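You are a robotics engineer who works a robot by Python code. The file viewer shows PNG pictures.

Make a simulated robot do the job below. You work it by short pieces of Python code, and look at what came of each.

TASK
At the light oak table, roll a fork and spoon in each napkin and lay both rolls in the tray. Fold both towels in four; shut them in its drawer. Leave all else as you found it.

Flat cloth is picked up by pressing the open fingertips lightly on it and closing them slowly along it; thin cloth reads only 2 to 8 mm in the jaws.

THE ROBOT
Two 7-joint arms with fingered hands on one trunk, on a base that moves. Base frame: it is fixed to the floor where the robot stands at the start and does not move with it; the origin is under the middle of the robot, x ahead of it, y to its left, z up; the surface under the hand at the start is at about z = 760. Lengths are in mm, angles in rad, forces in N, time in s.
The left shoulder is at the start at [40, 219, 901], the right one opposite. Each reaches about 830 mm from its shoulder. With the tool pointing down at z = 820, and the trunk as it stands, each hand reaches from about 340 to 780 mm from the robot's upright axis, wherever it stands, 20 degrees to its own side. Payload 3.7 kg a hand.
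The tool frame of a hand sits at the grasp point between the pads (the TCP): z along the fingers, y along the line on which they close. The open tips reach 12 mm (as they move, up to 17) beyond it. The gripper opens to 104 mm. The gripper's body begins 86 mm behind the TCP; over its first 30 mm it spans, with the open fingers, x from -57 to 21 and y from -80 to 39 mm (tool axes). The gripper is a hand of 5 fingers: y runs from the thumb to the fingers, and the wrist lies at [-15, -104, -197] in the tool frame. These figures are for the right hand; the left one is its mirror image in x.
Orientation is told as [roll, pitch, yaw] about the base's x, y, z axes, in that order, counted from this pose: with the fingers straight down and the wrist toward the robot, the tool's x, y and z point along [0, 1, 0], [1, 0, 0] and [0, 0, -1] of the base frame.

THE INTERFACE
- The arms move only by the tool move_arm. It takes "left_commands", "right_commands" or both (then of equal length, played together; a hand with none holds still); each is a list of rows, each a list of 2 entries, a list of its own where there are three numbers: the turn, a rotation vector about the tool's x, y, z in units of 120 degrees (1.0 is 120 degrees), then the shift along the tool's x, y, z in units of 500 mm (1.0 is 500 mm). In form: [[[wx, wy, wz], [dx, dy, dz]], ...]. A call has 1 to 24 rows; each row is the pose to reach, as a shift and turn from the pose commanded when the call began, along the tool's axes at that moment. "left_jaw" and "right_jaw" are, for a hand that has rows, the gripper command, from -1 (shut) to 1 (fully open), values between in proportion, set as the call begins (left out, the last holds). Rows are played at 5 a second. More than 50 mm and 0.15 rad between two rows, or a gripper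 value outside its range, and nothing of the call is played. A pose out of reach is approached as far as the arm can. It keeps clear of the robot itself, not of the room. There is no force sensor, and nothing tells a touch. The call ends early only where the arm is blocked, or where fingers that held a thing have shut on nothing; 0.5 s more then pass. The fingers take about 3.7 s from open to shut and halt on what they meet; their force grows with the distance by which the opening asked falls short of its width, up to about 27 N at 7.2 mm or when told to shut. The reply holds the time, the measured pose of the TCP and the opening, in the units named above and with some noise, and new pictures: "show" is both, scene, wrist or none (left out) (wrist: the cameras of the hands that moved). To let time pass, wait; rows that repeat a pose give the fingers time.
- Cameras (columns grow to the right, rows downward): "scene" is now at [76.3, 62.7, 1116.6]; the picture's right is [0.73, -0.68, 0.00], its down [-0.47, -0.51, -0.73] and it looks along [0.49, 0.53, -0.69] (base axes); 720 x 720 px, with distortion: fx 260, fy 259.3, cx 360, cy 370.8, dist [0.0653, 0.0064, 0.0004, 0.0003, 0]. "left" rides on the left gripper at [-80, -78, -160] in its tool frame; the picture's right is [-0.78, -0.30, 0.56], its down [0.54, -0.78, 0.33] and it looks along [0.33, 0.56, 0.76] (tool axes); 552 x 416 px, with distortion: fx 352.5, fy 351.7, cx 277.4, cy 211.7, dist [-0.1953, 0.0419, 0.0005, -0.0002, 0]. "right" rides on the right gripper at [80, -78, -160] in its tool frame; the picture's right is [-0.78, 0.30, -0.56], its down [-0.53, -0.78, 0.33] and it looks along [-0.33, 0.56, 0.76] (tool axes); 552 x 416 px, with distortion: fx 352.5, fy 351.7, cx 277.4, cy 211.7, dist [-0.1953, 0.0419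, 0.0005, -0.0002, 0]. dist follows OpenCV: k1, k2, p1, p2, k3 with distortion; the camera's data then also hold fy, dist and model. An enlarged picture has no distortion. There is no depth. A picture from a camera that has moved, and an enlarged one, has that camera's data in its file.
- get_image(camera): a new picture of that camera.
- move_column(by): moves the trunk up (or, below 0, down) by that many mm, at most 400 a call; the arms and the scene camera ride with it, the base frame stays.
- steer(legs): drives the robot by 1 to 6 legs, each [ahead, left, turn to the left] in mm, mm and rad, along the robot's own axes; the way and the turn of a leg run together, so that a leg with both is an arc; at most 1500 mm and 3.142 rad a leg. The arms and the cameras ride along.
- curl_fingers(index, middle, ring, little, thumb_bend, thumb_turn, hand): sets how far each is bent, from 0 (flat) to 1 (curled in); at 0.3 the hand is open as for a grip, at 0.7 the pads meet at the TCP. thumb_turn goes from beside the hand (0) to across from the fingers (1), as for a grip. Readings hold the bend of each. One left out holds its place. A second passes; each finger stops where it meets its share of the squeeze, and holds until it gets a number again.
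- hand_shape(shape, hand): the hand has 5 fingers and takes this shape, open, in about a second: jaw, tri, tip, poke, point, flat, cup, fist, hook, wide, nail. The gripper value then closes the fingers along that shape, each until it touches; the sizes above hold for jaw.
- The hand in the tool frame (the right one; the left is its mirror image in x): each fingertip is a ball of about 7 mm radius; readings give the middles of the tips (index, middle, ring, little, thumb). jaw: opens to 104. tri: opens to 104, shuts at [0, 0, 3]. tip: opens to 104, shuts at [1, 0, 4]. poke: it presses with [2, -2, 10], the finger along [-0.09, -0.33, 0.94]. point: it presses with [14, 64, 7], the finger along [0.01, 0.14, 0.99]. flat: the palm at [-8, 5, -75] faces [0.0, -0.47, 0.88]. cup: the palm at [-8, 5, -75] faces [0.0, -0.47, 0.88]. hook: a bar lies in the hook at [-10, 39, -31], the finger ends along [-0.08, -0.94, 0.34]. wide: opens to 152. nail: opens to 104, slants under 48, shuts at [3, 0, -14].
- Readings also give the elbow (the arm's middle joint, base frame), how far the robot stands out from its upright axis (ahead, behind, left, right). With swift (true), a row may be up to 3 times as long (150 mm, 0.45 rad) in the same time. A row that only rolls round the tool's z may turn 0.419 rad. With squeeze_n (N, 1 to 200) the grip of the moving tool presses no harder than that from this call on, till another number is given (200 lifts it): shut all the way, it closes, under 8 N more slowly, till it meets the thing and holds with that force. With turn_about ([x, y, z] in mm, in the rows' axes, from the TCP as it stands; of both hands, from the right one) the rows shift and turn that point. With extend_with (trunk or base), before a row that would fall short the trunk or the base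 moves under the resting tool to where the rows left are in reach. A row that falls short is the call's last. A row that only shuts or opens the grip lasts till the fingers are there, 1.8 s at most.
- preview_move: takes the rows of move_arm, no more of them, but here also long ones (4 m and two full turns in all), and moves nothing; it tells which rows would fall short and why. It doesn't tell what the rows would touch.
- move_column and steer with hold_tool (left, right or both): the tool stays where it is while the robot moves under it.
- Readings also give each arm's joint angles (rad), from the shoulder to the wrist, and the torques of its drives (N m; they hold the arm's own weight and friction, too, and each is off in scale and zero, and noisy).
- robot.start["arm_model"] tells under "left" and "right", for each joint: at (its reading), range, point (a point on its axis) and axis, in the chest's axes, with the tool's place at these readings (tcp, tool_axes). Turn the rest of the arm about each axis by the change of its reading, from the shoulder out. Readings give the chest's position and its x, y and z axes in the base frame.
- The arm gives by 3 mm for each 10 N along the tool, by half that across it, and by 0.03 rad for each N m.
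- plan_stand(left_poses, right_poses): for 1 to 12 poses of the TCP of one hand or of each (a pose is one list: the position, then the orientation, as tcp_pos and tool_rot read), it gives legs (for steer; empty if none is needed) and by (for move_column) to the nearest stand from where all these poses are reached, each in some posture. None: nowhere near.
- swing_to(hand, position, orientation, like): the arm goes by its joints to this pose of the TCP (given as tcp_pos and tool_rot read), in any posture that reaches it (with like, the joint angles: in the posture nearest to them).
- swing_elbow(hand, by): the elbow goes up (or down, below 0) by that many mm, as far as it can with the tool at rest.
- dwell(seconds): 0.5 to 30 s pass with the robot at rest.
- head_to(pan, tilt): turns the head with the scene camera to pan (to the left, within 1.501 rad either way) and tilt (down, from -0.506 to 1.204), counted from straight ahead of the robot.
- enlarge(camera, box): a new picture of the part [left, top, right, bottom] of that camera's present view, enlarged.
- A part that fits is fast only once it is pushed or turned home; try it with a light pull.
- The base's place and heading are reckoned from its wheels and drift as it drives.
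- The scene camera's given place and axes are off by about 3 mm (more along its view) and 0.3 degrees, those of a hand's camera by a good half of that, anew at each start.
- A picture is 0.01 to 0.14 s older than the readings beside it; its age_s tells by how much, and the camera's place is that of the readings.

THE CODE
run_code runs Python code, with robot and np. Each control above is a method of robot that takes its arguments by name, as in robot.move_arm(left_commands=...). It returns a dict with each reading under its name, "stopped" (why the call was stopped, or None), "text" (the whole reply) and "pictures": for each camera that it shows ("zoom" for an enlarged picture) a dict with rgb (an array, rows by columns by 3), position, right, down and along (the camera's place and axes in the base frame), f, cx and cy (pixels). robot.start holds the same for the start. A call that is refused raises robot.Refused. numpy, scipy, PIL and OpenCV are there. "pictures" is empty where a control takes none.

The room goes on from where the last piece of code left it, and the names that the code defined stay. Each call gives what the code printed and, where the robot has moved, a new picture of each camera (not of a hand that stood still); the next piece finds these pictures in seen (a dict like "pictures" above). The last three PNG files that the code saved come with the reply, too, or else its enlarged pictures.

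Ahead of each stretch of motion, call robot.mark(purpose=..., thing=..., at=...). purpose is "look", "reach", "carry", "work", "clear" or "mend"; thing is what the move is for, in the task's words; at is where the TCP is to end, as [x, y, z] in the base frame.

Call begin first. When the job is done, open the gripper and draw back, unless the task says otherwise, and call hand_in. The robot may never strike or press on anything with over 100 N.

Request:
begin()

```text
The code runs in /workdir/runs/start0.
clock: 0.0
left_tcp_pos: [301.0, 413.3, 797.4]
left_tool_rot: [-0.002, 0.009, 0.0]
left_gripper_width: 103.6
left_shape: jaw
left_bend: [0.3, 0.3, 0.3, 0.3, 0.3, 0.97]
left_fingertips: [[-5.4, 58.4, 3.2], [11.0, 58.7, 3.5], [28.1, 59.6, 0.6], [43.2, 57.1, -19.7], [-0.3, -60.2, 2.4]]
left_joint angles: [-0.314, 1.138, 1.058, 2.332, 1.433, -1.785, 0.379]
left_joint torques: [1.74, 16.57, 3.75, 0.87, -0.22, 0.34, 0.1]
left_elbow: [12.9, 514.0, 787.0]
right_tcp_pos: [488.5, 18.2, 831.5]
right_tool_rot: [-0.002, 0.0, 0.005]
right_gripper_width: 103.6
right_shape: jaw
right_bend: [0.3, 0.3, 0.3, 0.3, 0.3, 0.97]
right_fingertips: [[5.9, 58.2, 2.0], [-10.8, 58.6, 4.1], [-28.6, 59.5, 0.2], [-43.0, 57.2, -18.6], [0.2, -59.2, 1.8]]
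right_joint angles: [1.772, 0.264, -1.388, 1.724, -1.99, 1.686, -1.751]
right_joint torques: [15.18, 1.74, 6.72, -1.08, -0.89, -0.12, -0.04]
right_elbow: [344.2, -283.0, 966.9]
trunk travel left (down, up): [-138.0, 334.0]
robot x, y, heading: [-1.6, 2.3, 0.001]
stands out: [570.0, 450.0, 580.0, 340.0]
chest position: [0.2, 1.8, 900.4]
chest axes: [[1.0, 0.0, -0.0002], [0.0, 1.0, -0.0019], [0.0002, 0.0019, 1.0]]
head pan, tilt: [0.824, 0.757]
at 0 s; pictures: scene, right, left
```

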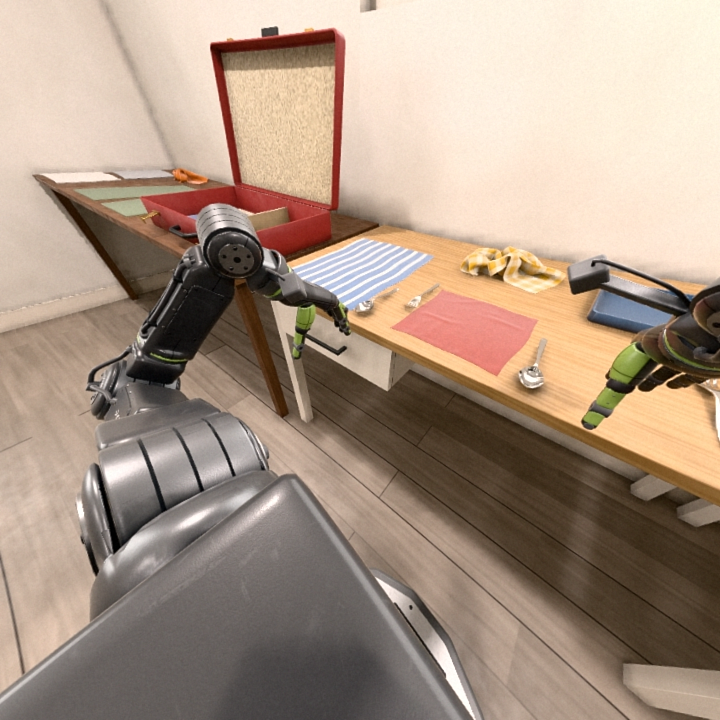

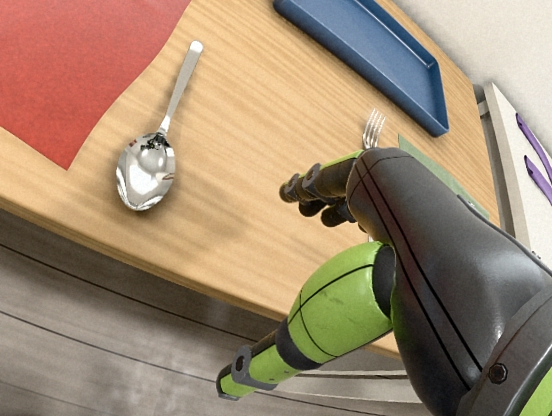

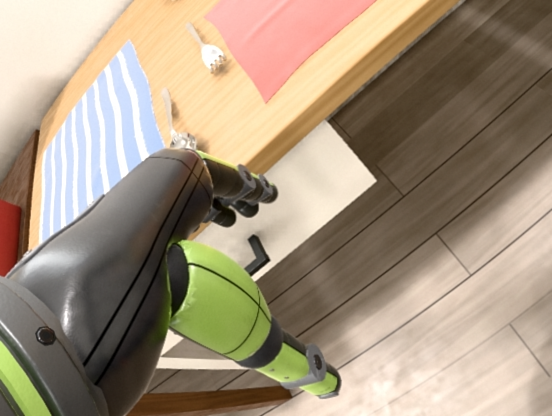

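```python
import numpy as np, cv2, json, pickle
from PIL import Image
print(robot.start.keys())
p=robot.start['pictures']['scene']
print({k:v for k,v in p.items() if k!='rgb'})
print(json.dumps(robot.start['arm_model'], default=lambda o:o.tolist() if hasattr(o,'tolist') else str(o)))
S0=robot.start['pictures']
z=robot.enlarge(camera='scene',box=[260,200,600,440])
Z0=z['pictures']['zoom']
print({k:v for k,v in Z0.items() if k!='rgb'}, Z0['rgb'].shape)
Image.fromarray(Z0['rgb']).save('z0.png')
robot.mark(purpose='look',thing='the light oak table',at=[488,18,831])
r=robot.head_to(pan=-0.2,tilt=0.7)
S1=r['pictures']['scene']
print(r['text'])
```

```text
dict_keys(['stopped', 'text', 'clock', 'left_tcp_pos', 'left_tool_rot', 'left_gripper_width', 'left_shape', 'left_bend', 'left_fingertips', 'left_joint angles', 'left_joint torques', 'left_elbow', 'right_tcp_pos', 'right_tool_rot', 'right_gripper_width', 'right_shape', 'right_bend', 'right_fingertips', 'right_joint angles', 'right_joint torques', 'right_elbow', 'trunk travel left (down, up)', 'robot x, y, heading', 'stands out', 'chest position', 'chest axes', 'head pan, tilt', 'pictures', 'arm_model'])
{'position': array([  76.3,   62.7, 1116.6]), 'right': array([ 0.7342, -0.679 ,  0.0011]), 'down': array([-0.4667, -0.5058, -0.7255]), 'along': array([ 0.4932,  0.5321, -0.6882]), 'f': 260.0, 'cx': 360.0, 'cy': 370.8, 'fy': 259.3, 'dist': array([0.0653, 0.0064, 0.0004, 0.0003, 0.    ]), 'model': 'radial', 'age_s': 0.044}
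{"left": {"at": [-0.31346, 1.13865, 1.05767, 2.33141, 1.43274, -1.7846, 0.37839], "range": [[-1.15192, 2.96706], [-0.40143, 2.56563], [-2.56563, 2.56563], [0.03491, 2.51327], [-2.86234, 2.86234], [-2.00713, 2.00713], [-3.00197, 3.00197]], "point": [[39.8, 148.9, 0.9], [39.8, 217.4, 1.0], [27.5, 303.9, -36.7], [13.1, 513.0, -112.8], [77.6, 497.2, -43.7], [197.8, 424.9, 97.6], [230.5, 425.0, 53.3]], "axis": [[0.0, -1.0, -0.0019], [0.9514, 0.0006, -0.3081], [0.129, -0.9088, 0.3967], [0.6915, -0.2043, -0.6929], [-0.6038, 0.363, -0.7097], [-0.2975, -0.9286, -0.2218], [-0.5945, -0.0015, 0.8041]], "slides": [false, false, false, false, false, false, false], "tcp": [300.4, 410.3, -100.7], "tool_axes": [[0.0005, 1.0, 0.0023], [1.0, -0.0005, -0.0091], [-0.0091, 0.0023, -1.0]]}, "right": {"at": [1.77116, 0.26407, -1.38701, 1.72386, -1.9888, 1.68512, -1.75057], "range": [[-1.15192, 2.96706], [-0.40143, 2.56563], [-2.56563, 2.56563], [0.03491, 2.51327], [-2.86234, 2.86234], [-2.00713, 2.00713], [-3.00197, 3.00197]], "point": [[39.8, -152.3, 0.3], [39.8, -220.8, 0.2], [129.8, -245.7, 18.4], [344.2, -284.8, 65.7], [369.9, -195.5, 88.9], [383.5, -0.9, 128.8], [416.7, -0.6, 84.9]], "axis": [[0.0, -1.0, -0.0019], [0.1993, 0.0019, -0.9799], [0.946, -0.2614, 0.1919], [-0.2427, -0.1782, 0.9536], [0.0683, 0.9774, 0.2], [-0.7858, 0.1762, -0.5928], [0.6029, 0.0044, -0.7978]], "slides": [false, false, false, false, false, false, false], "tcp": [488.1, 15.0, -68.3], "tool_axes": [[-0.0048, 1.0, 0.0019], [1.0, 0.0048, 0.0013], [0.0013, 0.0019, -1.0]]}}
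{'position': array([  76.3,   62.7, 1116.6]), 'right': array([ 0.7342, -0.679 ,  0.0011]), 'down': array([-0.4667, -0.5058, -0.7255]), 'along': array([ 0.4932,  0.5321, -0.6882]), 'f': 574.3, 'cx': 218.3, 'cy': 467.3, 'age_s': 0.044} (720, 720, 3)
clock: 1.7
left_tcp_pos: [301.2, 413.5, 797.3]
left_tool_rot: [-0.002, 0.011, 0.0]
left_gripper_width: 103.6
left_shape: jaw
left_bend: [0.3, 0.3, 0.3, 0.3, 0.3, 0.97]
left_fingertips: [[-5.4, 58.4, 3.2], [11.0, 58.7, 3.5], [28.1, 59.6, 0.6], [43.2, 57.1, -19.7], [-0.3, -60.2, 2.4]]
left_joint angles: [-0.314, 1.138, 1.058, 2.33, 1.433, -1.784, 0.377]
left_joint torques: [1.38, 16.48, 3.5, 0.56, -0.24, 0.37, 0.1]
left_elbow: [12.9, 514.0, 787.0]
right_tcp_pos: [488.0, 18.3, 831.8]
right_tool_rot: [-0.004, 0.0, 0.005]
right_gripper_width: 103.6
right_shape: jaw
right_bend: [0.3, 0.3, 0.3, 0.3, 0.3, 0.97]
right_fingertips: [[5.9, 58.2, 2.0], [-10.8, 58.6, 4.1], [-28.6, 59.5, 0.2], [-43.0, 57.2, -18.6], [0.2, -59.2, 1.8]]
right_joint angles: [1.772, 0.264, -1.388, 1.724, -1.988, 1.688, -1.751]
right_joint torques: [15.07, 1.66, 6.53, -1.34, -0.89, -0.16, 0.0]
right_elbow: [344.2, -283.0, 966.9]
trunk travel left (down, up): [-138.0, 334.0]
robot x, y, heading: [-1.6, 2.3, 0.001]
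stands out: [570.0, 450.0, 580.0, 340.0]
chest position: [0.2, 1.8, 900.4]
chest axes: [[1.0, 0.0, -0.0002], [0.0, 1.0, -0.0018], [0.0002, 0.0018, 1.0]]
head pan, tilt: [-0.199, 0.7]
at 2 s; pictures: scene, z0.png
```

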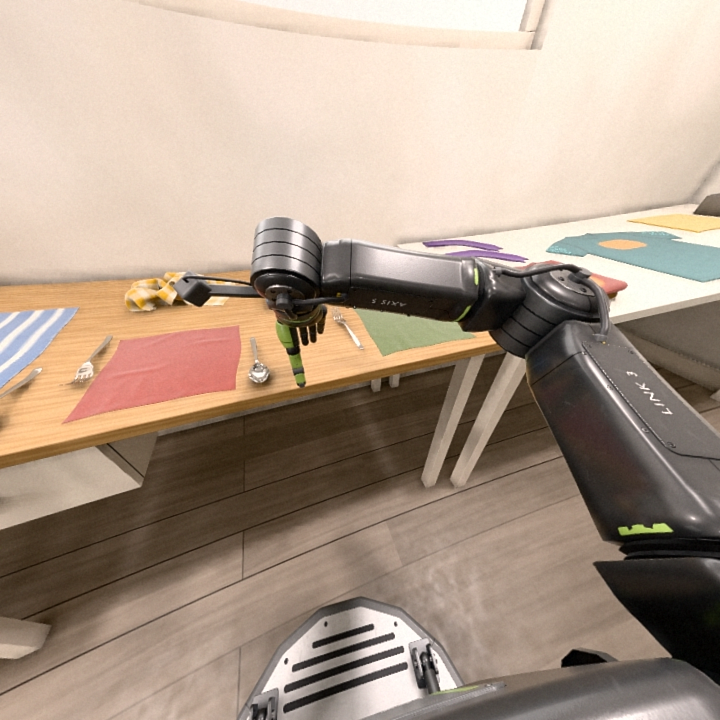

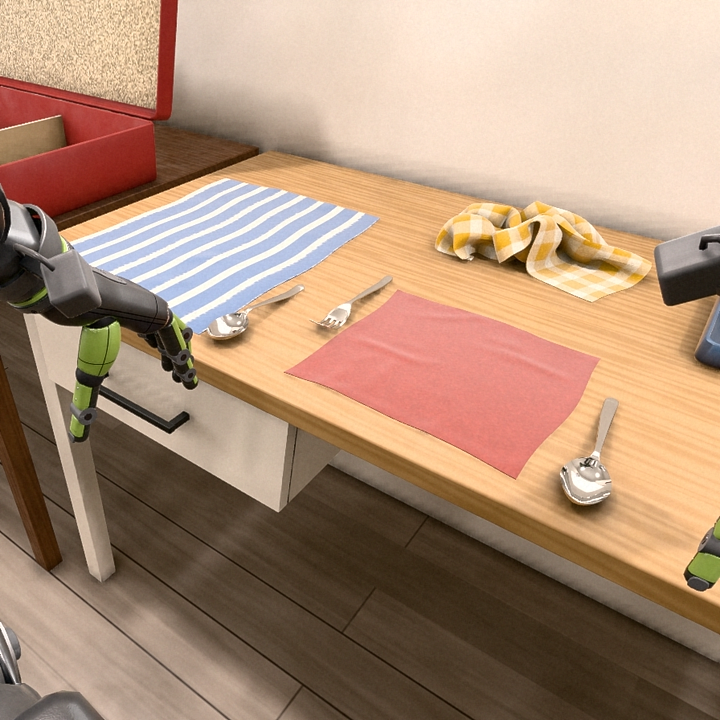

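```python
from scipy.spatial.transform import Rotation as Rot
def camK(p):
    return np.array([[p['f'],0,p['cx']],[0,p.get('fy',p['f']),p['cy']],[0,0,1.]]), np.array(p.get('dist',np.zeros(5)),float)
def camR(p): return np.array([p['right'],p['down'],p['along']],float)
def ray(p,uv):
    K,d=camK(p)
    uv=np.array(uv,float).reshape(-1,1,2)
    n=cv2.undistortPointsIter(uv,K,d,None,None,(cv2.TERM_CRITERIA_COUNT|cv2.TERM_CRITERIA_EPS,100,1e-9)).reshape(-1,2)
    v=np.c_[n,np.ones(len(n))]@camR(p)
    return v/np.linalg.norm(v,axis=1,keepdims=True)
def bp(p,uv,z=760.):
    v=ray(p,uv); o=np.array(p['position'],float)
    t=(z-o[2])/v[:,2]
    out=o+v*t[:,None]
    return out if np.ndim(uv)>1 else out[0]
def proj(p,P):
    P=np.array(P,float); sh=P.shape
    Q=(P.reshape(-1,3)-np.array(p['position']))@camR(p).T
    K,d=camK(p)
    zz=np.where(Q[:,2]>1e-3,Q[:,2],np.nan)
    x=Q[:,0]/zz;y=Q[:,1]/zz;r2=x*x+y*y
    rad=1+d[0]*r2+d[1]*r2**2+d[4]*r2**3
    xd=x*rad+2*d[2]*x*y+d[3]*(r2+2*x*x); yd=y*rad+d[2]*(r2+2*y*y)+2*d[3]*x*y
    uv=np.c_[K[0,0]*xd+K[0,2],K[1,1]*yd+K[1,2]]
    if d[0]<0: uv[r2>1.6]=np.nan
    return uv.reshape(sh[:-1]+(2,))
def tri(obs):
    A=np.zeros((3,3));b=np.zeros(3)
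    for p,uv in obs:
        v=ray(p,[uv])[0];M=np.eye(3)-np.outer(v,v);A+=M;b+=M@np.array(p['position'])
    X=np.linalg.solve(A,b)
    return X,[float(np.linalg.norm(np.cross(X-p['position'],ray(p,[uv])[0]))) for p,uv in obs]
def ortho(p,xr,yr,z=760.,s=1.0,grid=50,fn=None):
    # picture: up = +x, left = +y
    xs=np.arange(xr[1],xr[0],-1/s);ys=np.arange(yr[1],yr[0],-1/s)
    Y,X=np.meshgrid(ys,xs)
    uv=proj(p,np.stack([X,Y,np.full_like(X,z)],-1))
    uv=np.nan_to_num(uv,nan=-10).astype(np.float32)
    im=cv2.remap(np.ascontiguousarray(p['rgb']),uv[...,0],uv[...,1],cv2.INTER_CUBIC)
    if grid:
        ov=im.copy()
        for x in range(int(np.ceil(xr[0]/grid))*grid,int(xr[1])+1,grid):
            r=int(round((xr[1]-x)*s));cv2.line(ov,(0,r),(im.shape[1],r),(0,0,0),1)
        for y in range(int(np.ceil(yr[0]/grid))*grid,int(yr[1])+1,grid):
            c=int(round((yr[1]-y)*s));cv2.line(ov,(c,0),(c,im.shape[0]),(0,0,0),1)
        im=cv2.addWeighted(ov,0.25,im,0.75,0)
        for x in range(int(np.ceil(xr[0]/grid))*grid,int(xr[1])+1,grid):
            r=int(round((xr[1]-x)*s));cv2.putText(im,str(x),(2,r-2),cv2.FONT_HERSHEY_SIMPLEX,0.4,(0,0,255),1,cv2.LINE_AA)
        for y in range(int(np.ceil(yr[0]/grid))*grid,int(yr[1])+1,grid):
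            c=int(round((yr[1]-y)*s));cv2.putText(im,str(y),(c+2,12),cv2.FONT_HERSHEY_SIMPLEX,0.4,(0,0,255),1,cv2.LINE_AA)
    if fn: Image.fromarray(im).save(fn)
    return im
def zoom(box,cam='scene',fn=None):
    p=robot.enlarge(camera=cam,box=list(map(int,box)))['pictures']['zoom']
    if fn: Image.fromarray(p['rgb']).save(fn)
    return p
a=ortho(S0['scene'],(300,1000),(-500,1000),s=0.9,grid=100,fn='o0.png')
b=ortho(S1,(300,1000),(-700,800),s=0.9,grid=100,fn='o1.png')
Z1=zoom([220,220,520,420],fn='z1.png')
```

```text
at 2 s; pictures: o0.png, o1.png, z1.png
```

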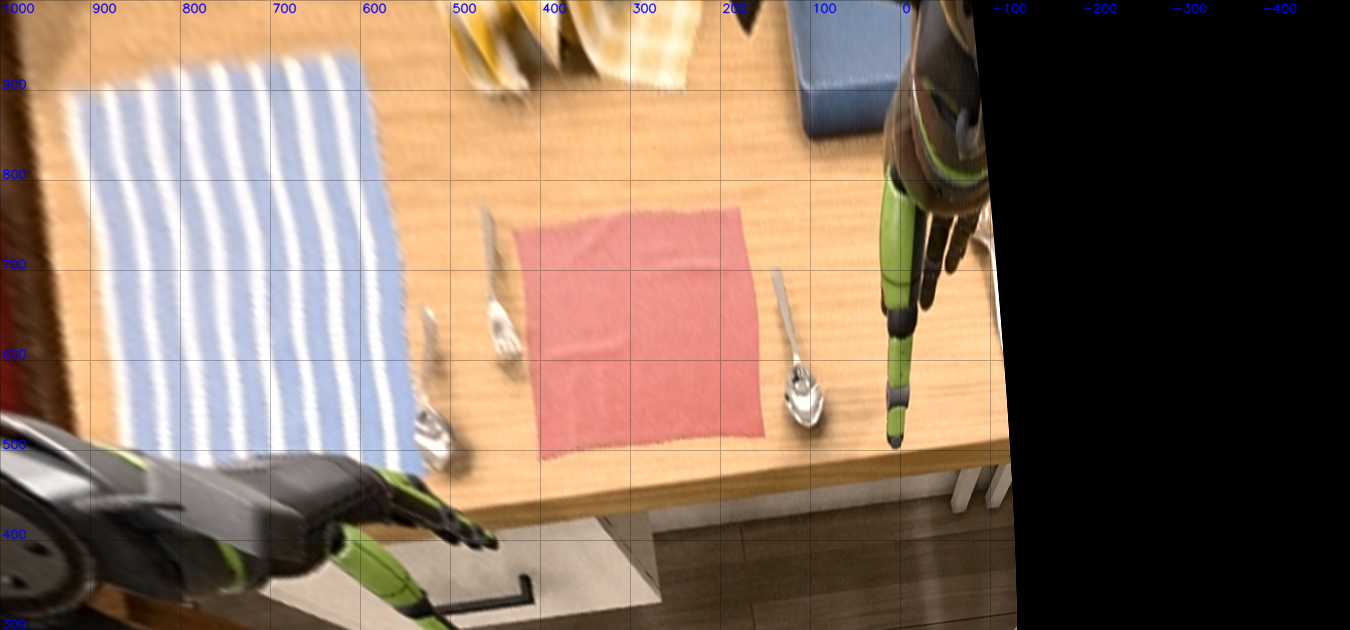

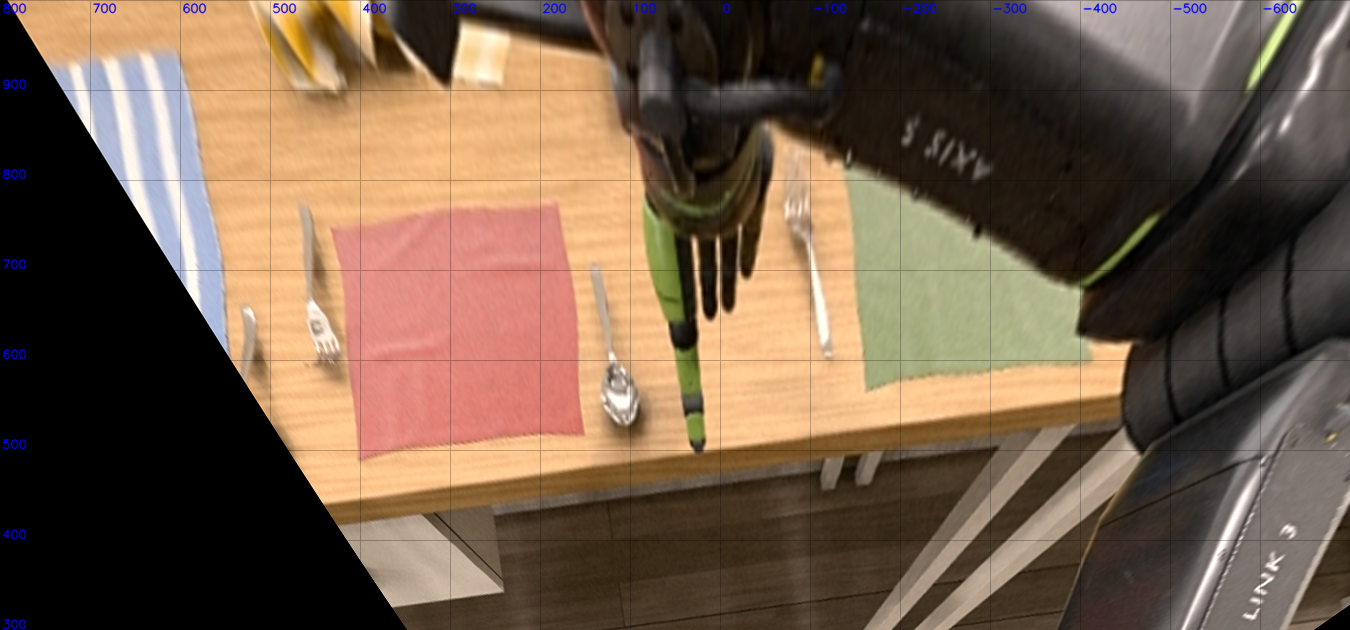

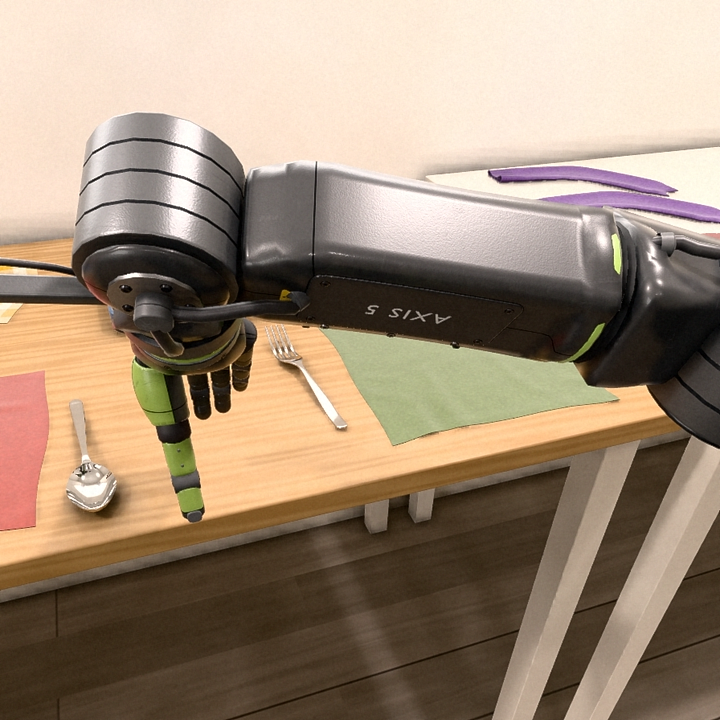

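```python
a=ortho(S0['right'],(450,1250),(-500,350),s=1.0,grid=100,fn='o0.png')
b=ortho(S0['left'],(300,1100),(200,1000),s=1.0,grid=100,fn='o1.png')
c=ortho(Z0,(350,1250),(50,1100),s=1.0,grid=100,fn='o2.png')
print('red near right',tri([(Z0,(516,478)),(S0['right'],(67,170))]))
print('red near left',tri([(Z0,(285,372)),(S0['left'],(266,102))]))
print('blue far right',tri([(Z0,(380,217)),(S0['left'],(131,39))]))
print('spoon tail',tri([(Z0,(611,399)),(S0['right'],(197,42))]))
print('drawer corner',tri([(Z0,(278,512)),(S0['left'],(376,181))]))
print('handle corner',tri([(Z0,(169,429)),(S0['left'],(266,260))]))
print('handle root',tri([(Z0,(186,416)),(S0['left'],(253,239))]))
for z in (0,150,250,350): print(z,bp(S1,(360,598),z))
```

```text
red near right (array([506.85149312, 147.46313274, 767.60759632]), [0.19781786354081227, 0.1978178635407759])
red near left (array([475.84009358, 391.94378105, 764.32393903]), [4.927199930304263, 4.927199930304204])
blue far right (array([936.62791769, 594.17499442, 750.97317027]), [11.838461546118749, 11.838461546118879])
spoon tail (array([674.60079661, 136.51981851, 774.36472544]), [0.9585651136955323, 0.9585651136955888])
drawer corner (array([446.01457958, 358.97646975, 593.57718725]), [4.042770367667585, 4.042770367667556])
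handle corner (array([381.37685026, 480.28572822, 688.43092117]), [3.1766147672042013, 3.17661476720424])
handle root (array([415.69651703, 490.96498428, 682.02185002]), [3.841842512765186, 3.8418425127651696])
0 [297.3007382  -55.80782085   0.        ]
150 [271.37999747 -50.32304767 150.        ]
250 [254.09950365 -46.66653221 250.        ]
350 [236.81900982 -43.01001675 350.        ]
at 2 s; pictures: o0.png, o1.png, o2.png
```

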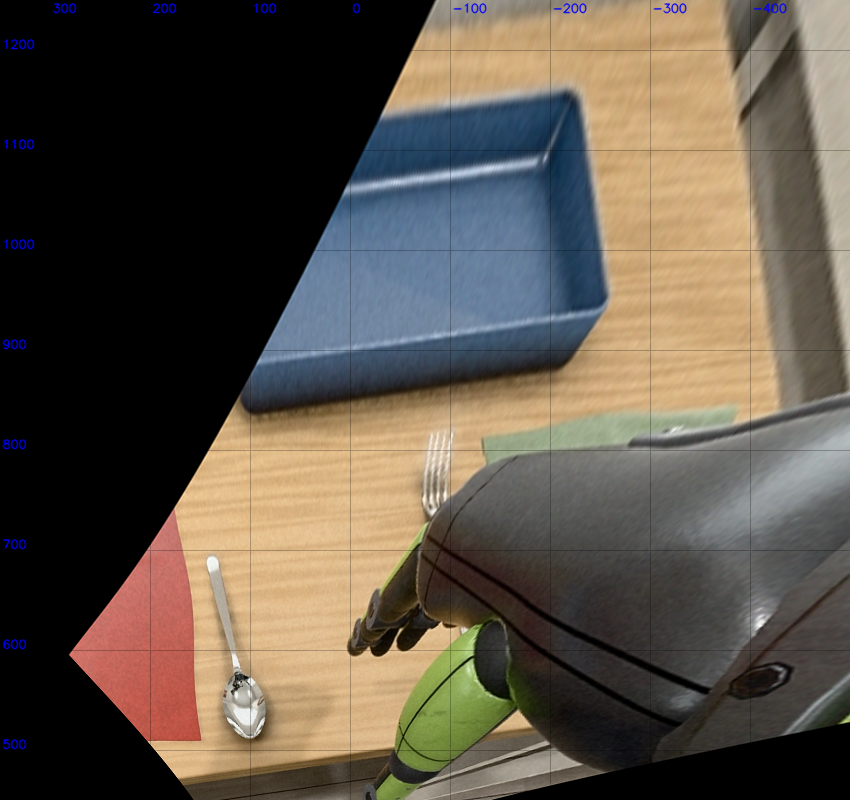

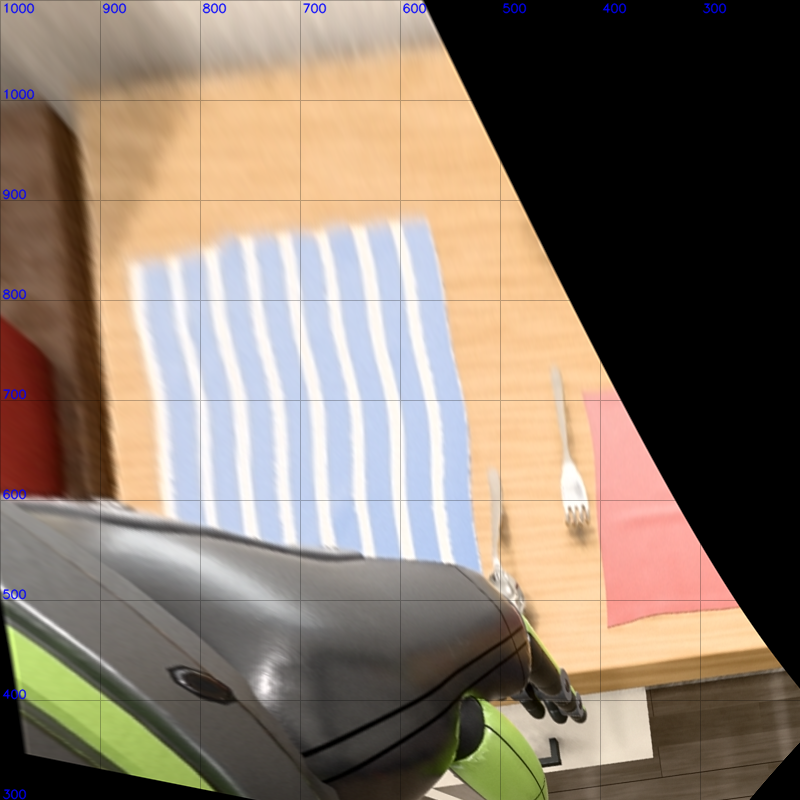

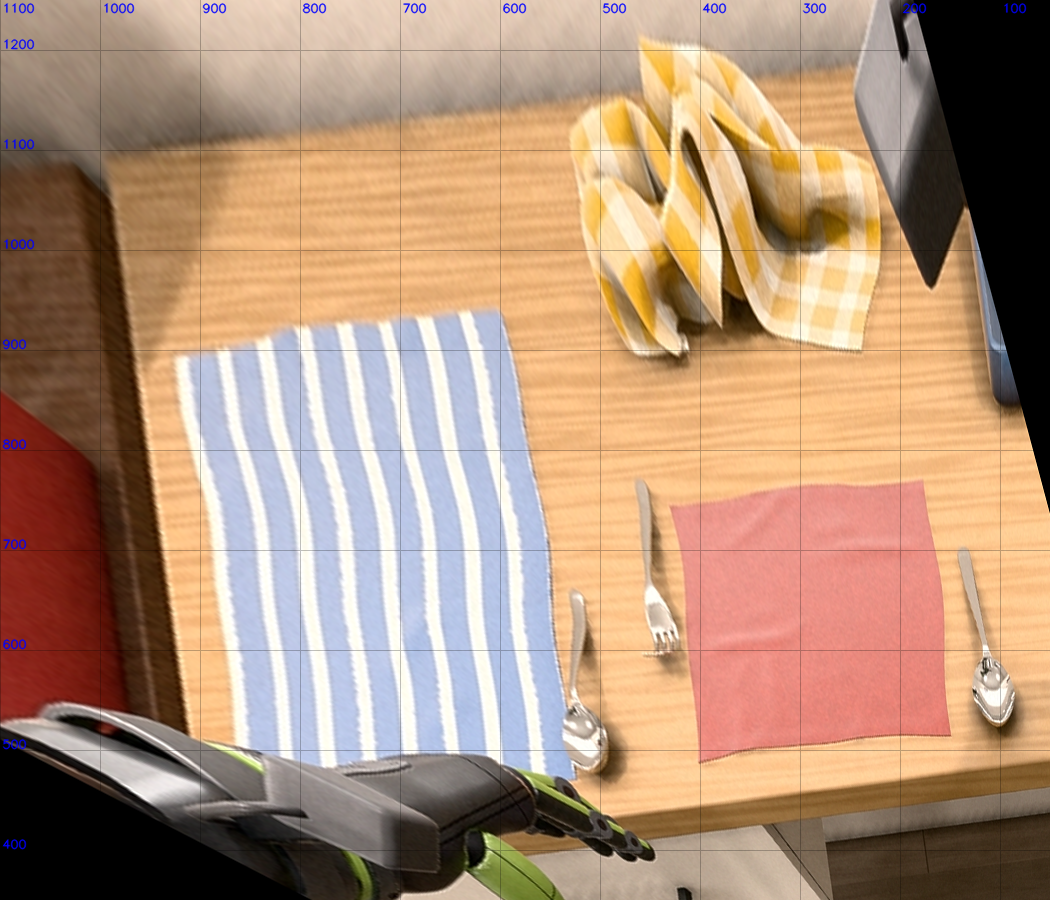

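```python
from scipy.optimize import least_squares
AM=robot.start['arm_model']
R0=np.array([[0,1,0],[1,0,0],[0,0,-1.]]).T
def rpy2R(rpy): return Rot.from_euler('xyz',rpy).as_matrix()@R0
def R2rpy(R): return Rot.from_matrix(R@R0.T).as_euler('xyz')
def rv(a,t):
    K=np.array([[0,-a[2],a[1]],[a[2],0,-a[0]],[-a[1],a[0],0]]);return np.eye(3)+np.sin(t)*K+(1-np.cos(t))*K@K
MOD={h:{k:np.array(AM[h][k],float) for k in ('at','range','point','axis','tcp','tool_axes')} for h in ('left','right')}
def fk(h,q):
    m=MOD[h];R=np.eye(3);t=np.zeros(3);pts=[];axs=[]
    for i in range(7):
        a=m['axis'][i]/np.linalg.norm(m['axis'][i]);p=m['point'][i]
        pts.append(R@p+t);axs.append(R@a)
        Ri=rv(a,q[i]-m['at'][i]);t=R@(p-Ri@p)+t;R=R@Ri
    return R@m['tcp']+t,R@m['tool_axes'].T,np.array(pts),np.array(axs)
def ik(h,P,R,q0,it=60,marg=0.05):
    m=MOD[h];q=np.array(q0,float);lo=m['range'][:,0]+marg;hi=m['range'][:,1]-marg
    for _ in range(it):
        p,Rc,pts,axs=fk(h,q)
        e=np.r_[(P-p)/300,Rot.from_matrix(R@Rc.T).as_rotvec()]
        if np.linalg.norm(e)<1e-3: return q,True
        J=np.r_[np.cross(axs,p-pts).T/300,axs.T]
        w=np.ones(7)
        for k in range(2):
            Jw=J*w;dq=w*(Jw.T@np.linalg.solve(Jw@Jw.T+1e-3*np.eye(6),e))
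            w=np.where(((q<=lo+1e-6)&(dq<0))|((q>=hi-1e-6)&(dq>0)),0,w)
        n=np.abs(dq).max()
        if n>0.3:dq*=0.3/n
        q=np.clip(q+dq,lo,hi)
    return q,False
rng=np.random.default_rng(0)
def iks(h,P,R,n=12):
    m=MOD[h];out=[]
    for i in range(n):
        q0=m['at'] if i==0 else rng.uniform(m['range'][:,0],m['range'][:,1])*0.8
        q,ok=ik(h,np.array(P,float),R,q0)
        if ok: out.append(q)
    return out
np.set_printoptions(precision=2,suppress=True,linewidth=170)
print(fk('right',robot.start['right_joint angles'])[0]+robot.start['chest position'])
for h in ('left','right'):
    p,R,pts,axs=fk(h,MOD[h]['at']);print(h,[np.linalg.norm(pts[3]-pts[1]),np.linalg.norm(pts[5]-pts[3])],R.T@(pts[5]-p),R.T@axs[6])
for H in (900,1000,1100,1200):
  for yaw,y in ((0.5,-100),(0,0),(1.57,-150)):
    s=''
    for x in range(250,900,50):
        s+=' %d:%d'%(x,len(iks('right',[x,y,775-H],rpy2R([0,0,yaw]),8)))
    print(H,yaw,s)
```

```text
[488.54  16.45 832.22]
left [np.float64(317.8721283786926), np.float64(293.5027427469801)] [  15.   -104.41 -197.33] [ 0.  -0.6 -0.8]
right [np.float64(317.8767213873957), np.float64(293.4711399780224)] [ -15.02 -104.42 -197.27] [-0.   0.6  0.8]
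900 0.5  250:0 300:0 350:5 400:3 450:5 500:5 550:2 600:7 650:5 700:4 750:0 800:0 850:0
900 0  250:2 300:4 350:5 400:3 450:2 500:4 550:4 600:3 650:6 700:3 750:0 800:0 850:0
900 1.57  250:0 300:4 350:2 400:3 450:5 500:4 550:3 600:3 650:0 700:0 750:0 800:0 850:0
1000 0.5  250:0 300:0 350:0 400:3 450:3 500:3 550:3 600:5 650:4 700:5 750:0 800:0 850:0
1000 0  250:0 300:3 350:5 400:4 450:6 500:6 550:4 600:5 650:4 700:6 750:0 800:0 850:0
1000 1.57  250:0 300:3 350:3 400:6 450:2 500:4 550:4 600:4 650:0 700:0 750:0 800:0 850:0
1100 0.5  250:0 300:0 350:3 400:3 450:3 500:5 550:3 600:5 650:5 700:4 750:0 800:0 850:0
1100 0  250:3 300:6 350:3 400:5 450:7 500:3 550:5 600:5 650:4 700:5 750:0 800:0 850:0
1100 1.57  250:6 300:6 350:5 400:3 450:3 500:4 550:4 600:6 650:0 700:0 750:0 800:0 850:0
1200 0.5  250:2 300:5 350:4 400:4 450:5 500:3 550:2 600:3 650:4 700:0 750:0 800:0 850:0
1200 0  250:5 300:6 350:4 400:8 450:5 500:5 550:4 600:4 650:6 700:0 750:0 800:0 850:0
1200 1.57  250:3 300:2 350:3 400:5 450:4 500:4 550:4 600:0 650:0 700:0 750:0 800:0 850:0
at 2 s; pictures: none, as the robot has not moved
```

```python
Z1a=zoom([40,280,280,460])
Z1b=Z1
robot.mark(purpose='reach',thing='the fork and spoon by the red napkin',at=[301,413,997])
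r=robot.move_column(by=200)
ST=r
def show(r,hands=('left','right')):
    print('t',r['clock'],'stopped',r['stopped'],'base',r['robot x, y, heading'],'chest',r['chest position'])
    for h in hands: print(h,r[h+'_tcp_pos'],r[h+'_tool_rot'],'w',r[h+'_gripper_width'],'q',r[h+'_joint angles'],'elbow',r[h+'_elbow'])
show(r)
S2=robot.get_image(camera='scene')['pictures']['scene']
Z2a=zoom([60,350,300,530])
Image.fromarray(np.hstack([Z1a['rgb'],Z2a['rgb']])).save('a.png')
```

```text
t 4.7 stopped None base [-1.6, 2.3, 0.001] chest [1.0, 2.1, 1100.8]
left [301.9, 413.3, 996.3] [-0.004, 0.011, -0.002] w 103.6 q [-0.314, 1.136, 1.054, 2.332, 1.431, -1.782, 0.379] elbow [12.9, 514.1, 986.0]
right [489.4, 17.9, 1029.6] [-0.004, 0.0, 0.005] w 103.6 q [1.768, 0.265, -1.388, 1.726, -1.991, 1.686, -1.751] elbow [343.9, -282.9, 1166.0]
at 5 s; pictures: scene, right, left, a.png
```

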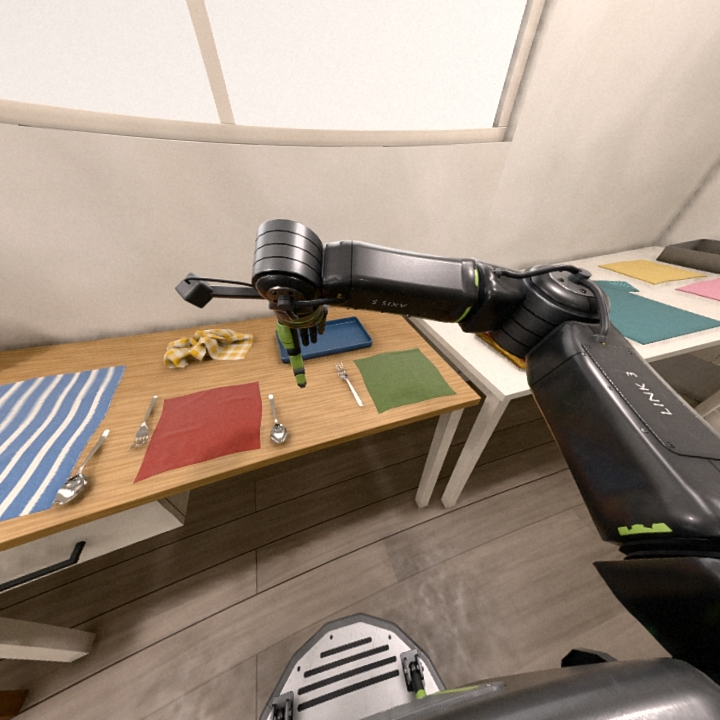

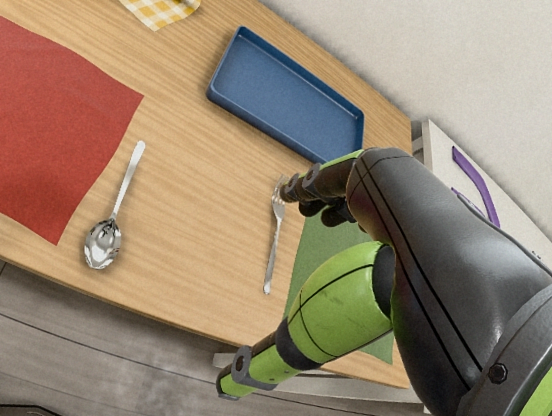

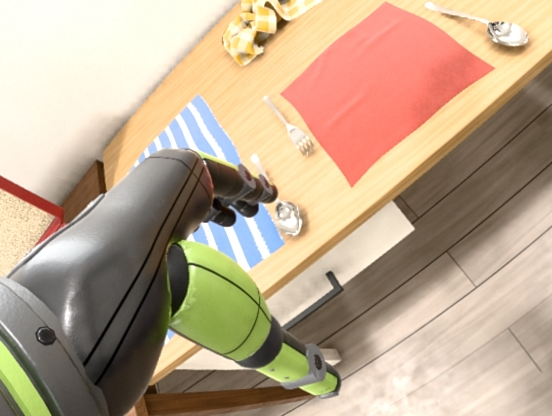

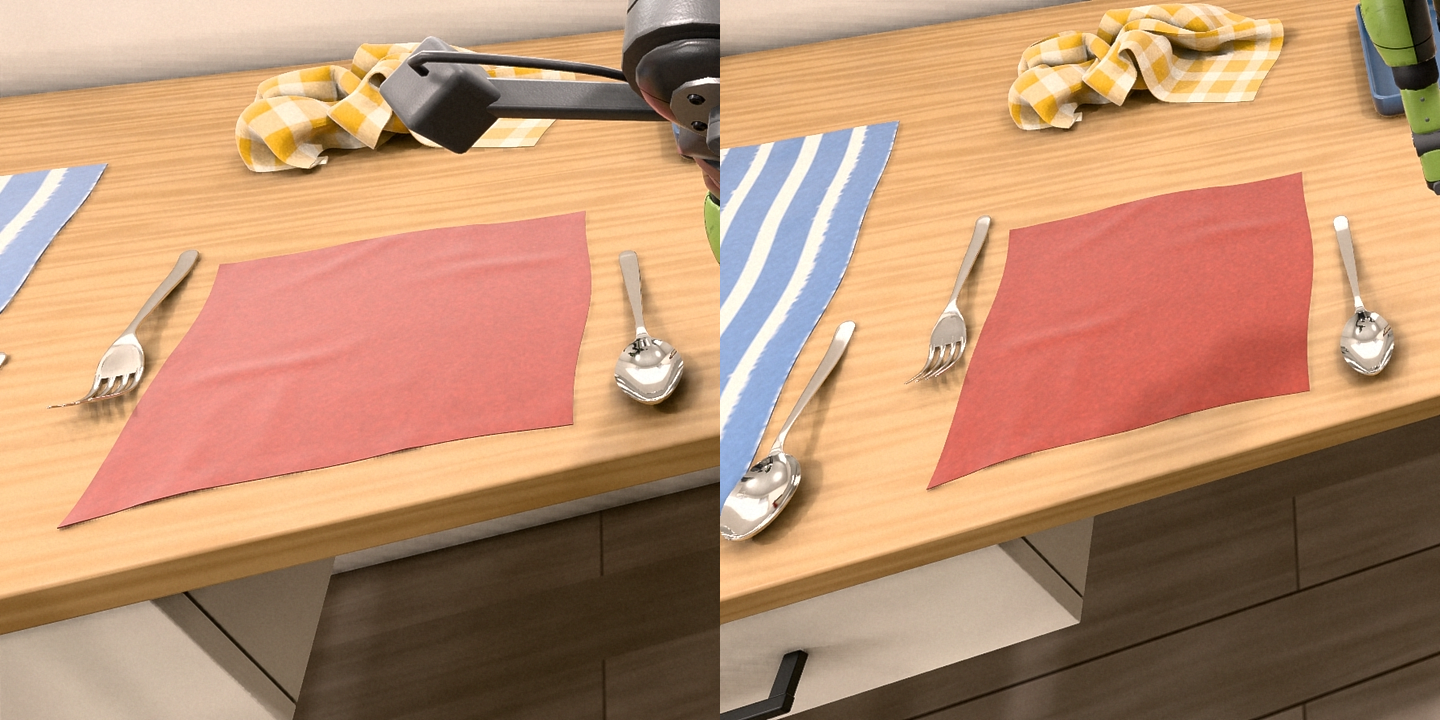

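```python
H2=dict(seen)
for n,a,b in [('red NL',(58,528),(927,489)),('red NR',(573,424),(1309.5,390)),('red FR',(585,211),(1302,172)),('red FL',(219,264),(1010,229)),('blue FR',(107,164),(898,121)),('yel',(534,146),(1253,100)),('drawer',(185,592),(1022,538))]:
    print(n,tri([(Z1a,a),(Z2a,(b[0]-720,b[1]))]))
print('right cam', tri([(S0['right'],(67,170)),(H2['right'],(57,245))]))
print('left cam', tri([(S0['left'],(266,102)),(H2['left'],(352,186))]))
print('L-R', tri([(H2['right'],(57,245)),(H2['left'],(494,68))]), tri([(H2['right'],(143,95)),(H2['left'],(386,2))]))
Z2b=zoom([260,290,500,450],fn='a.png')
ortho(S2,(400,1250),(-550,800),z=762,s=1.0,grid=100,fn='o0.png');
```

```text
red NL (array([483.88, 397.5 , 763.26]), [0.43806450799623736, 0.43806450799643165])
red NR (array([515.02, 149.5 , 761.09]), [0.053782076439055644, 0.053782076439179274])
red FR (array([764.59, 176.2 , 764.5 ]), [0.2259171855864121, 0.22591718558650567])
red FL (array([735.64, 425.03, 765.55]), [0.618229385061443, 0.6182293850614846])
blue FR (array([925.97, 590.92, 765.28]), [0.0298056711606868, 0.02980567116066042])
yel (array([893.28, 237.75, 764.19]), [0.11783024908144274, 0.11783024908166571])
drawer (array([451.29, 339.11, 736.23]), [0.06228399501023505, 0.062283995010237514])
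right cam (array([511.81, 149.33, 756.5 ]), [0.4224123451698761, 0.4224123451700337])
left cam (array([476.63, 392.41, 757.4 ]), [0.011052370716746383, 0.011052370716745006])
L-R (array([511.95, 148.48, 749.93]), [1.9453215911960062, 1.9453215911959858]) (array([762.32, 178.36, 750.02]), [6.443152895767634, 6.443152895767598])
at 5 s; pictures: a.png, o0.png
```

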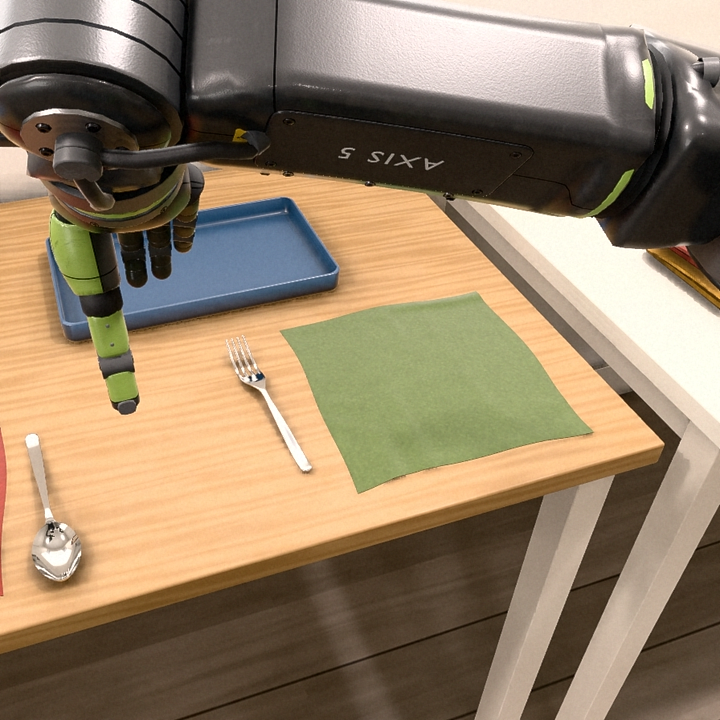

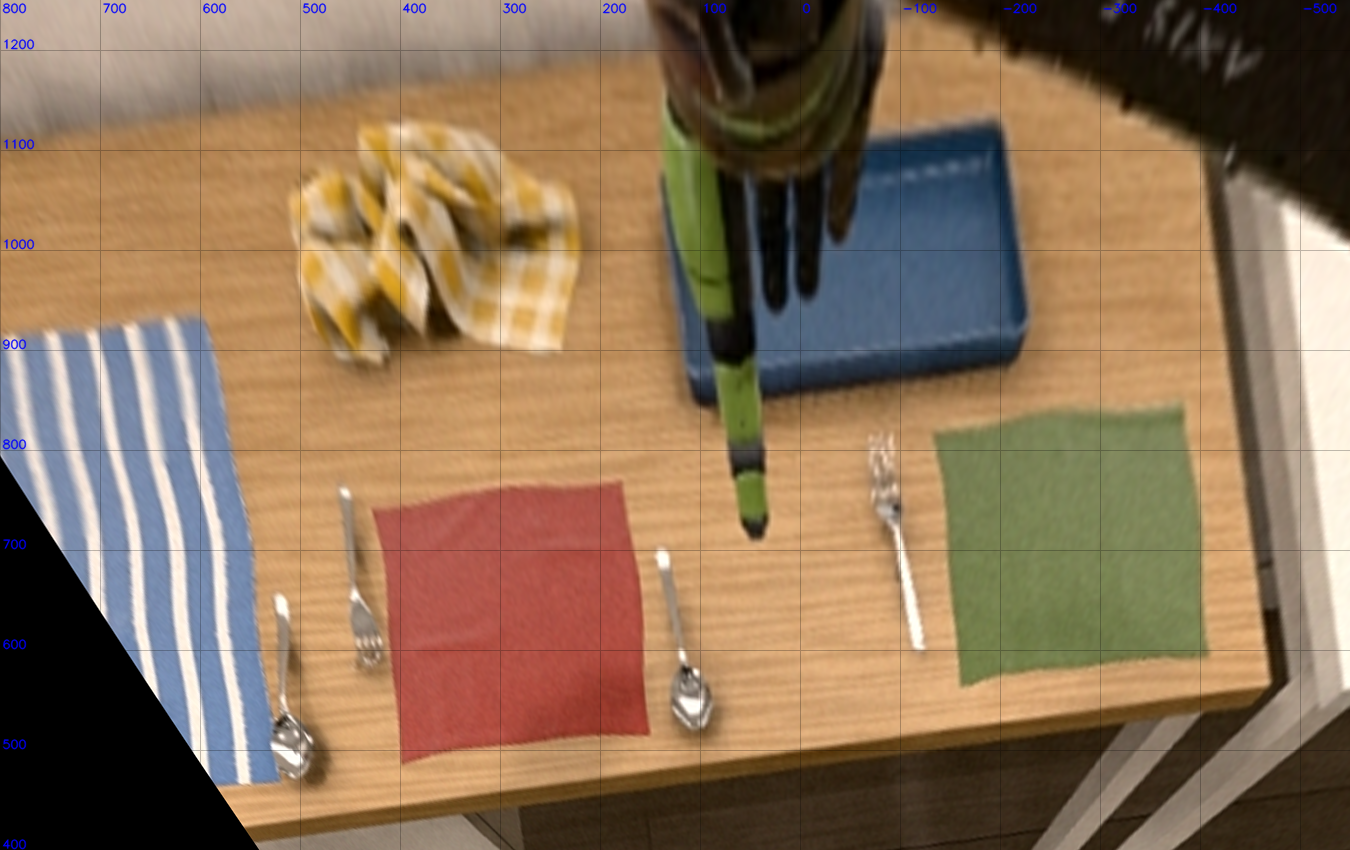

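```python
from scipy.spatial.transform import Slerp
from scipy.interpolate import CubicSpline, PchipInterpolator
CMD={}
def meas(r,h): return (np.array(r[h+'_tcp_pos'],float),rpy2R(r[h+'_tool_rot']))
def sync(r,hands=('left','right')):
    global ST
    ST=r
    for h in hands: CMD[h]=meas(r,h)
def pose(p,rpy): return (np.array(p,float),rpy2R(rpy))
def dense(h,wps,rad=25,start=None):
    W=[start or CMD[h]]+list(wps)
    P=np.array([w[0] for w in W]);Rs=Rot.from_matrix([w[1] for w in W])
    d=[max(np.linalg.norm(P[i+1]-P[i]),300*(Rs[i+1]*Rs[i].inv()).magnitude(),1e-3) for i in range(len(W)-1)]
    s=np.r_[0,np.cumsum(d)];sl=Slerp(s,Rs)
    def lin(t): t=np.clip(t,0,s[-1]);return np.array([np.interp(t,s,P[:,k]) for k in range(3)]).T
    def f(t):
        r_=min(rad,t,s[-1]-t)
        return lin(t+np.linspace(-r_,r_,9)).mean(0),sl(np.clip(t,0,s[-1])).as_matrix()
    return f,s[-1]
def profile(L,step,end):
    # distances at each row: quick start, slowing to 'end' mm a row at the finish
    n=1
    while True:
        v=np.array([min(step,step*0.5*(i+1),end*1.6**(n-1-i)) for i in range(n)])
        if v.sum()>=L: return np.cumsum(v)/v.sum()
        n+=1
def torows(h,poses):
    p0,Rc=CMD[h]
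    return [[(Rot.from_matrix(Rc.T@R).as_rotvec()/np.radians(120)).tolist(),(Rc.T@(p-p0)/500).tolist()] for p,R in poses]
def gj(w): return float(np.clip(2*w/104-1,-1,1))
def play(PS,jaw=None,**kw):
    global ST
    n=len(next(iter(PS.values())));k=int(np.ceil(n/24));m=int(np.ceil(n/k))
    for i in range(0,n,m):
        a=dict(kw)
        for h in PS:
            a[h+'_commands']=torows(h,PS[h][i:i+m])
            if jaw and h in jaw and i==0: a[h+'_jaw']=gj(jaw[h])
        r=robot.move_arm(**a);ST=r
        for h in PS: CMD[h]=PS[h][i:i+m][-1]
        if r['stopped']:
            print('STOPPED',r['stopped']);sync(r,list(PS));break
    for h in PS:
        p,R=meas(r,h);print(h,'at',p,'err',p-CMD[h][0],'rot',np.array(r[h+'_tool_rot']),'rerr %.3f'%Rot.from_matrix(R@CMD[h][1].T).magnitude(),'w',r[h+'_gripper_width'],'q',np.array(r[h+'_joint angles']),'elb',r[h+'_elbow'])
    return r
def plan(left=None,right=None,step=42,end=15,rad=25,hold=0):
    F={h:dense(h,w,rad) for h,w in (('left',left),('right',right)) if w is not None}
    L=max(v[1] for v in F.values());ts=profile(L,step,end)
    PS={h:[F[h][0](t*F[h][1]) for t in ts] for h in F}
    for h in PS: PS[h]+= [PS[h][-1]]*hold
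    return PS
def go(left=None,right=None,jaw=None,step=42,end=15,rad=25,hold=0,**kw):
    return play(plan(left,right,step,end,rad,hold),jaw,**kw)
def prev(left=None,right=None,step=42):
    PS=plan(left,right,step,step);n=len(next(iter(PS.values())))
    idx=np.unique(np.linspace(0,n-1,min(n,24)).round().astype(int))
    r=robot.preview_move(**{h+'_commands':torows(h,[PS[h][i] for i in idx]) for h in PS})
    print(r['text']);return r
def grip(jaw,n=1,**kw): return play({h:[CMD[h]]*n for h in jaw},jaw,**kw)
def tips(r,h):
    p,R=meas(r,h);return p+np.array(r[h+'_fingertips'])@R.T
robot.mark(purpose='reach',thing='the fork and spoon by the red napkin',at=[380,670,996])
r=robot.steer(legs=[[150,215,0.139]])
show(r)
r=robot.head_to(pan=0.15,tilt=0.95);sync(r)
S3=r['pictures']['scene']
```

```text
t 7.0 stopped None base [138.8, 224.7, 0.14] chest [139.1, 227.6, 1100.7]
left [378.2, 677.7, 996.3] [-0.005, 0.01, 0.143] w 103.6 q [-0.314, 1.136, 1.056, 2.33, 1.431, -1.784, 0.377] elbow [78.2, 735.0, 986.0]
right [619.9, 313.4, 1029.9] [-0.005, 0.0, 0.149] w 103.6 q [1.77, 0.264, -1.388, 1.724, -1.99, 1.686, -1.751] elbow [520.1, -6.1, 1165.9]
at 8 s; pictures: scene, right, left
```

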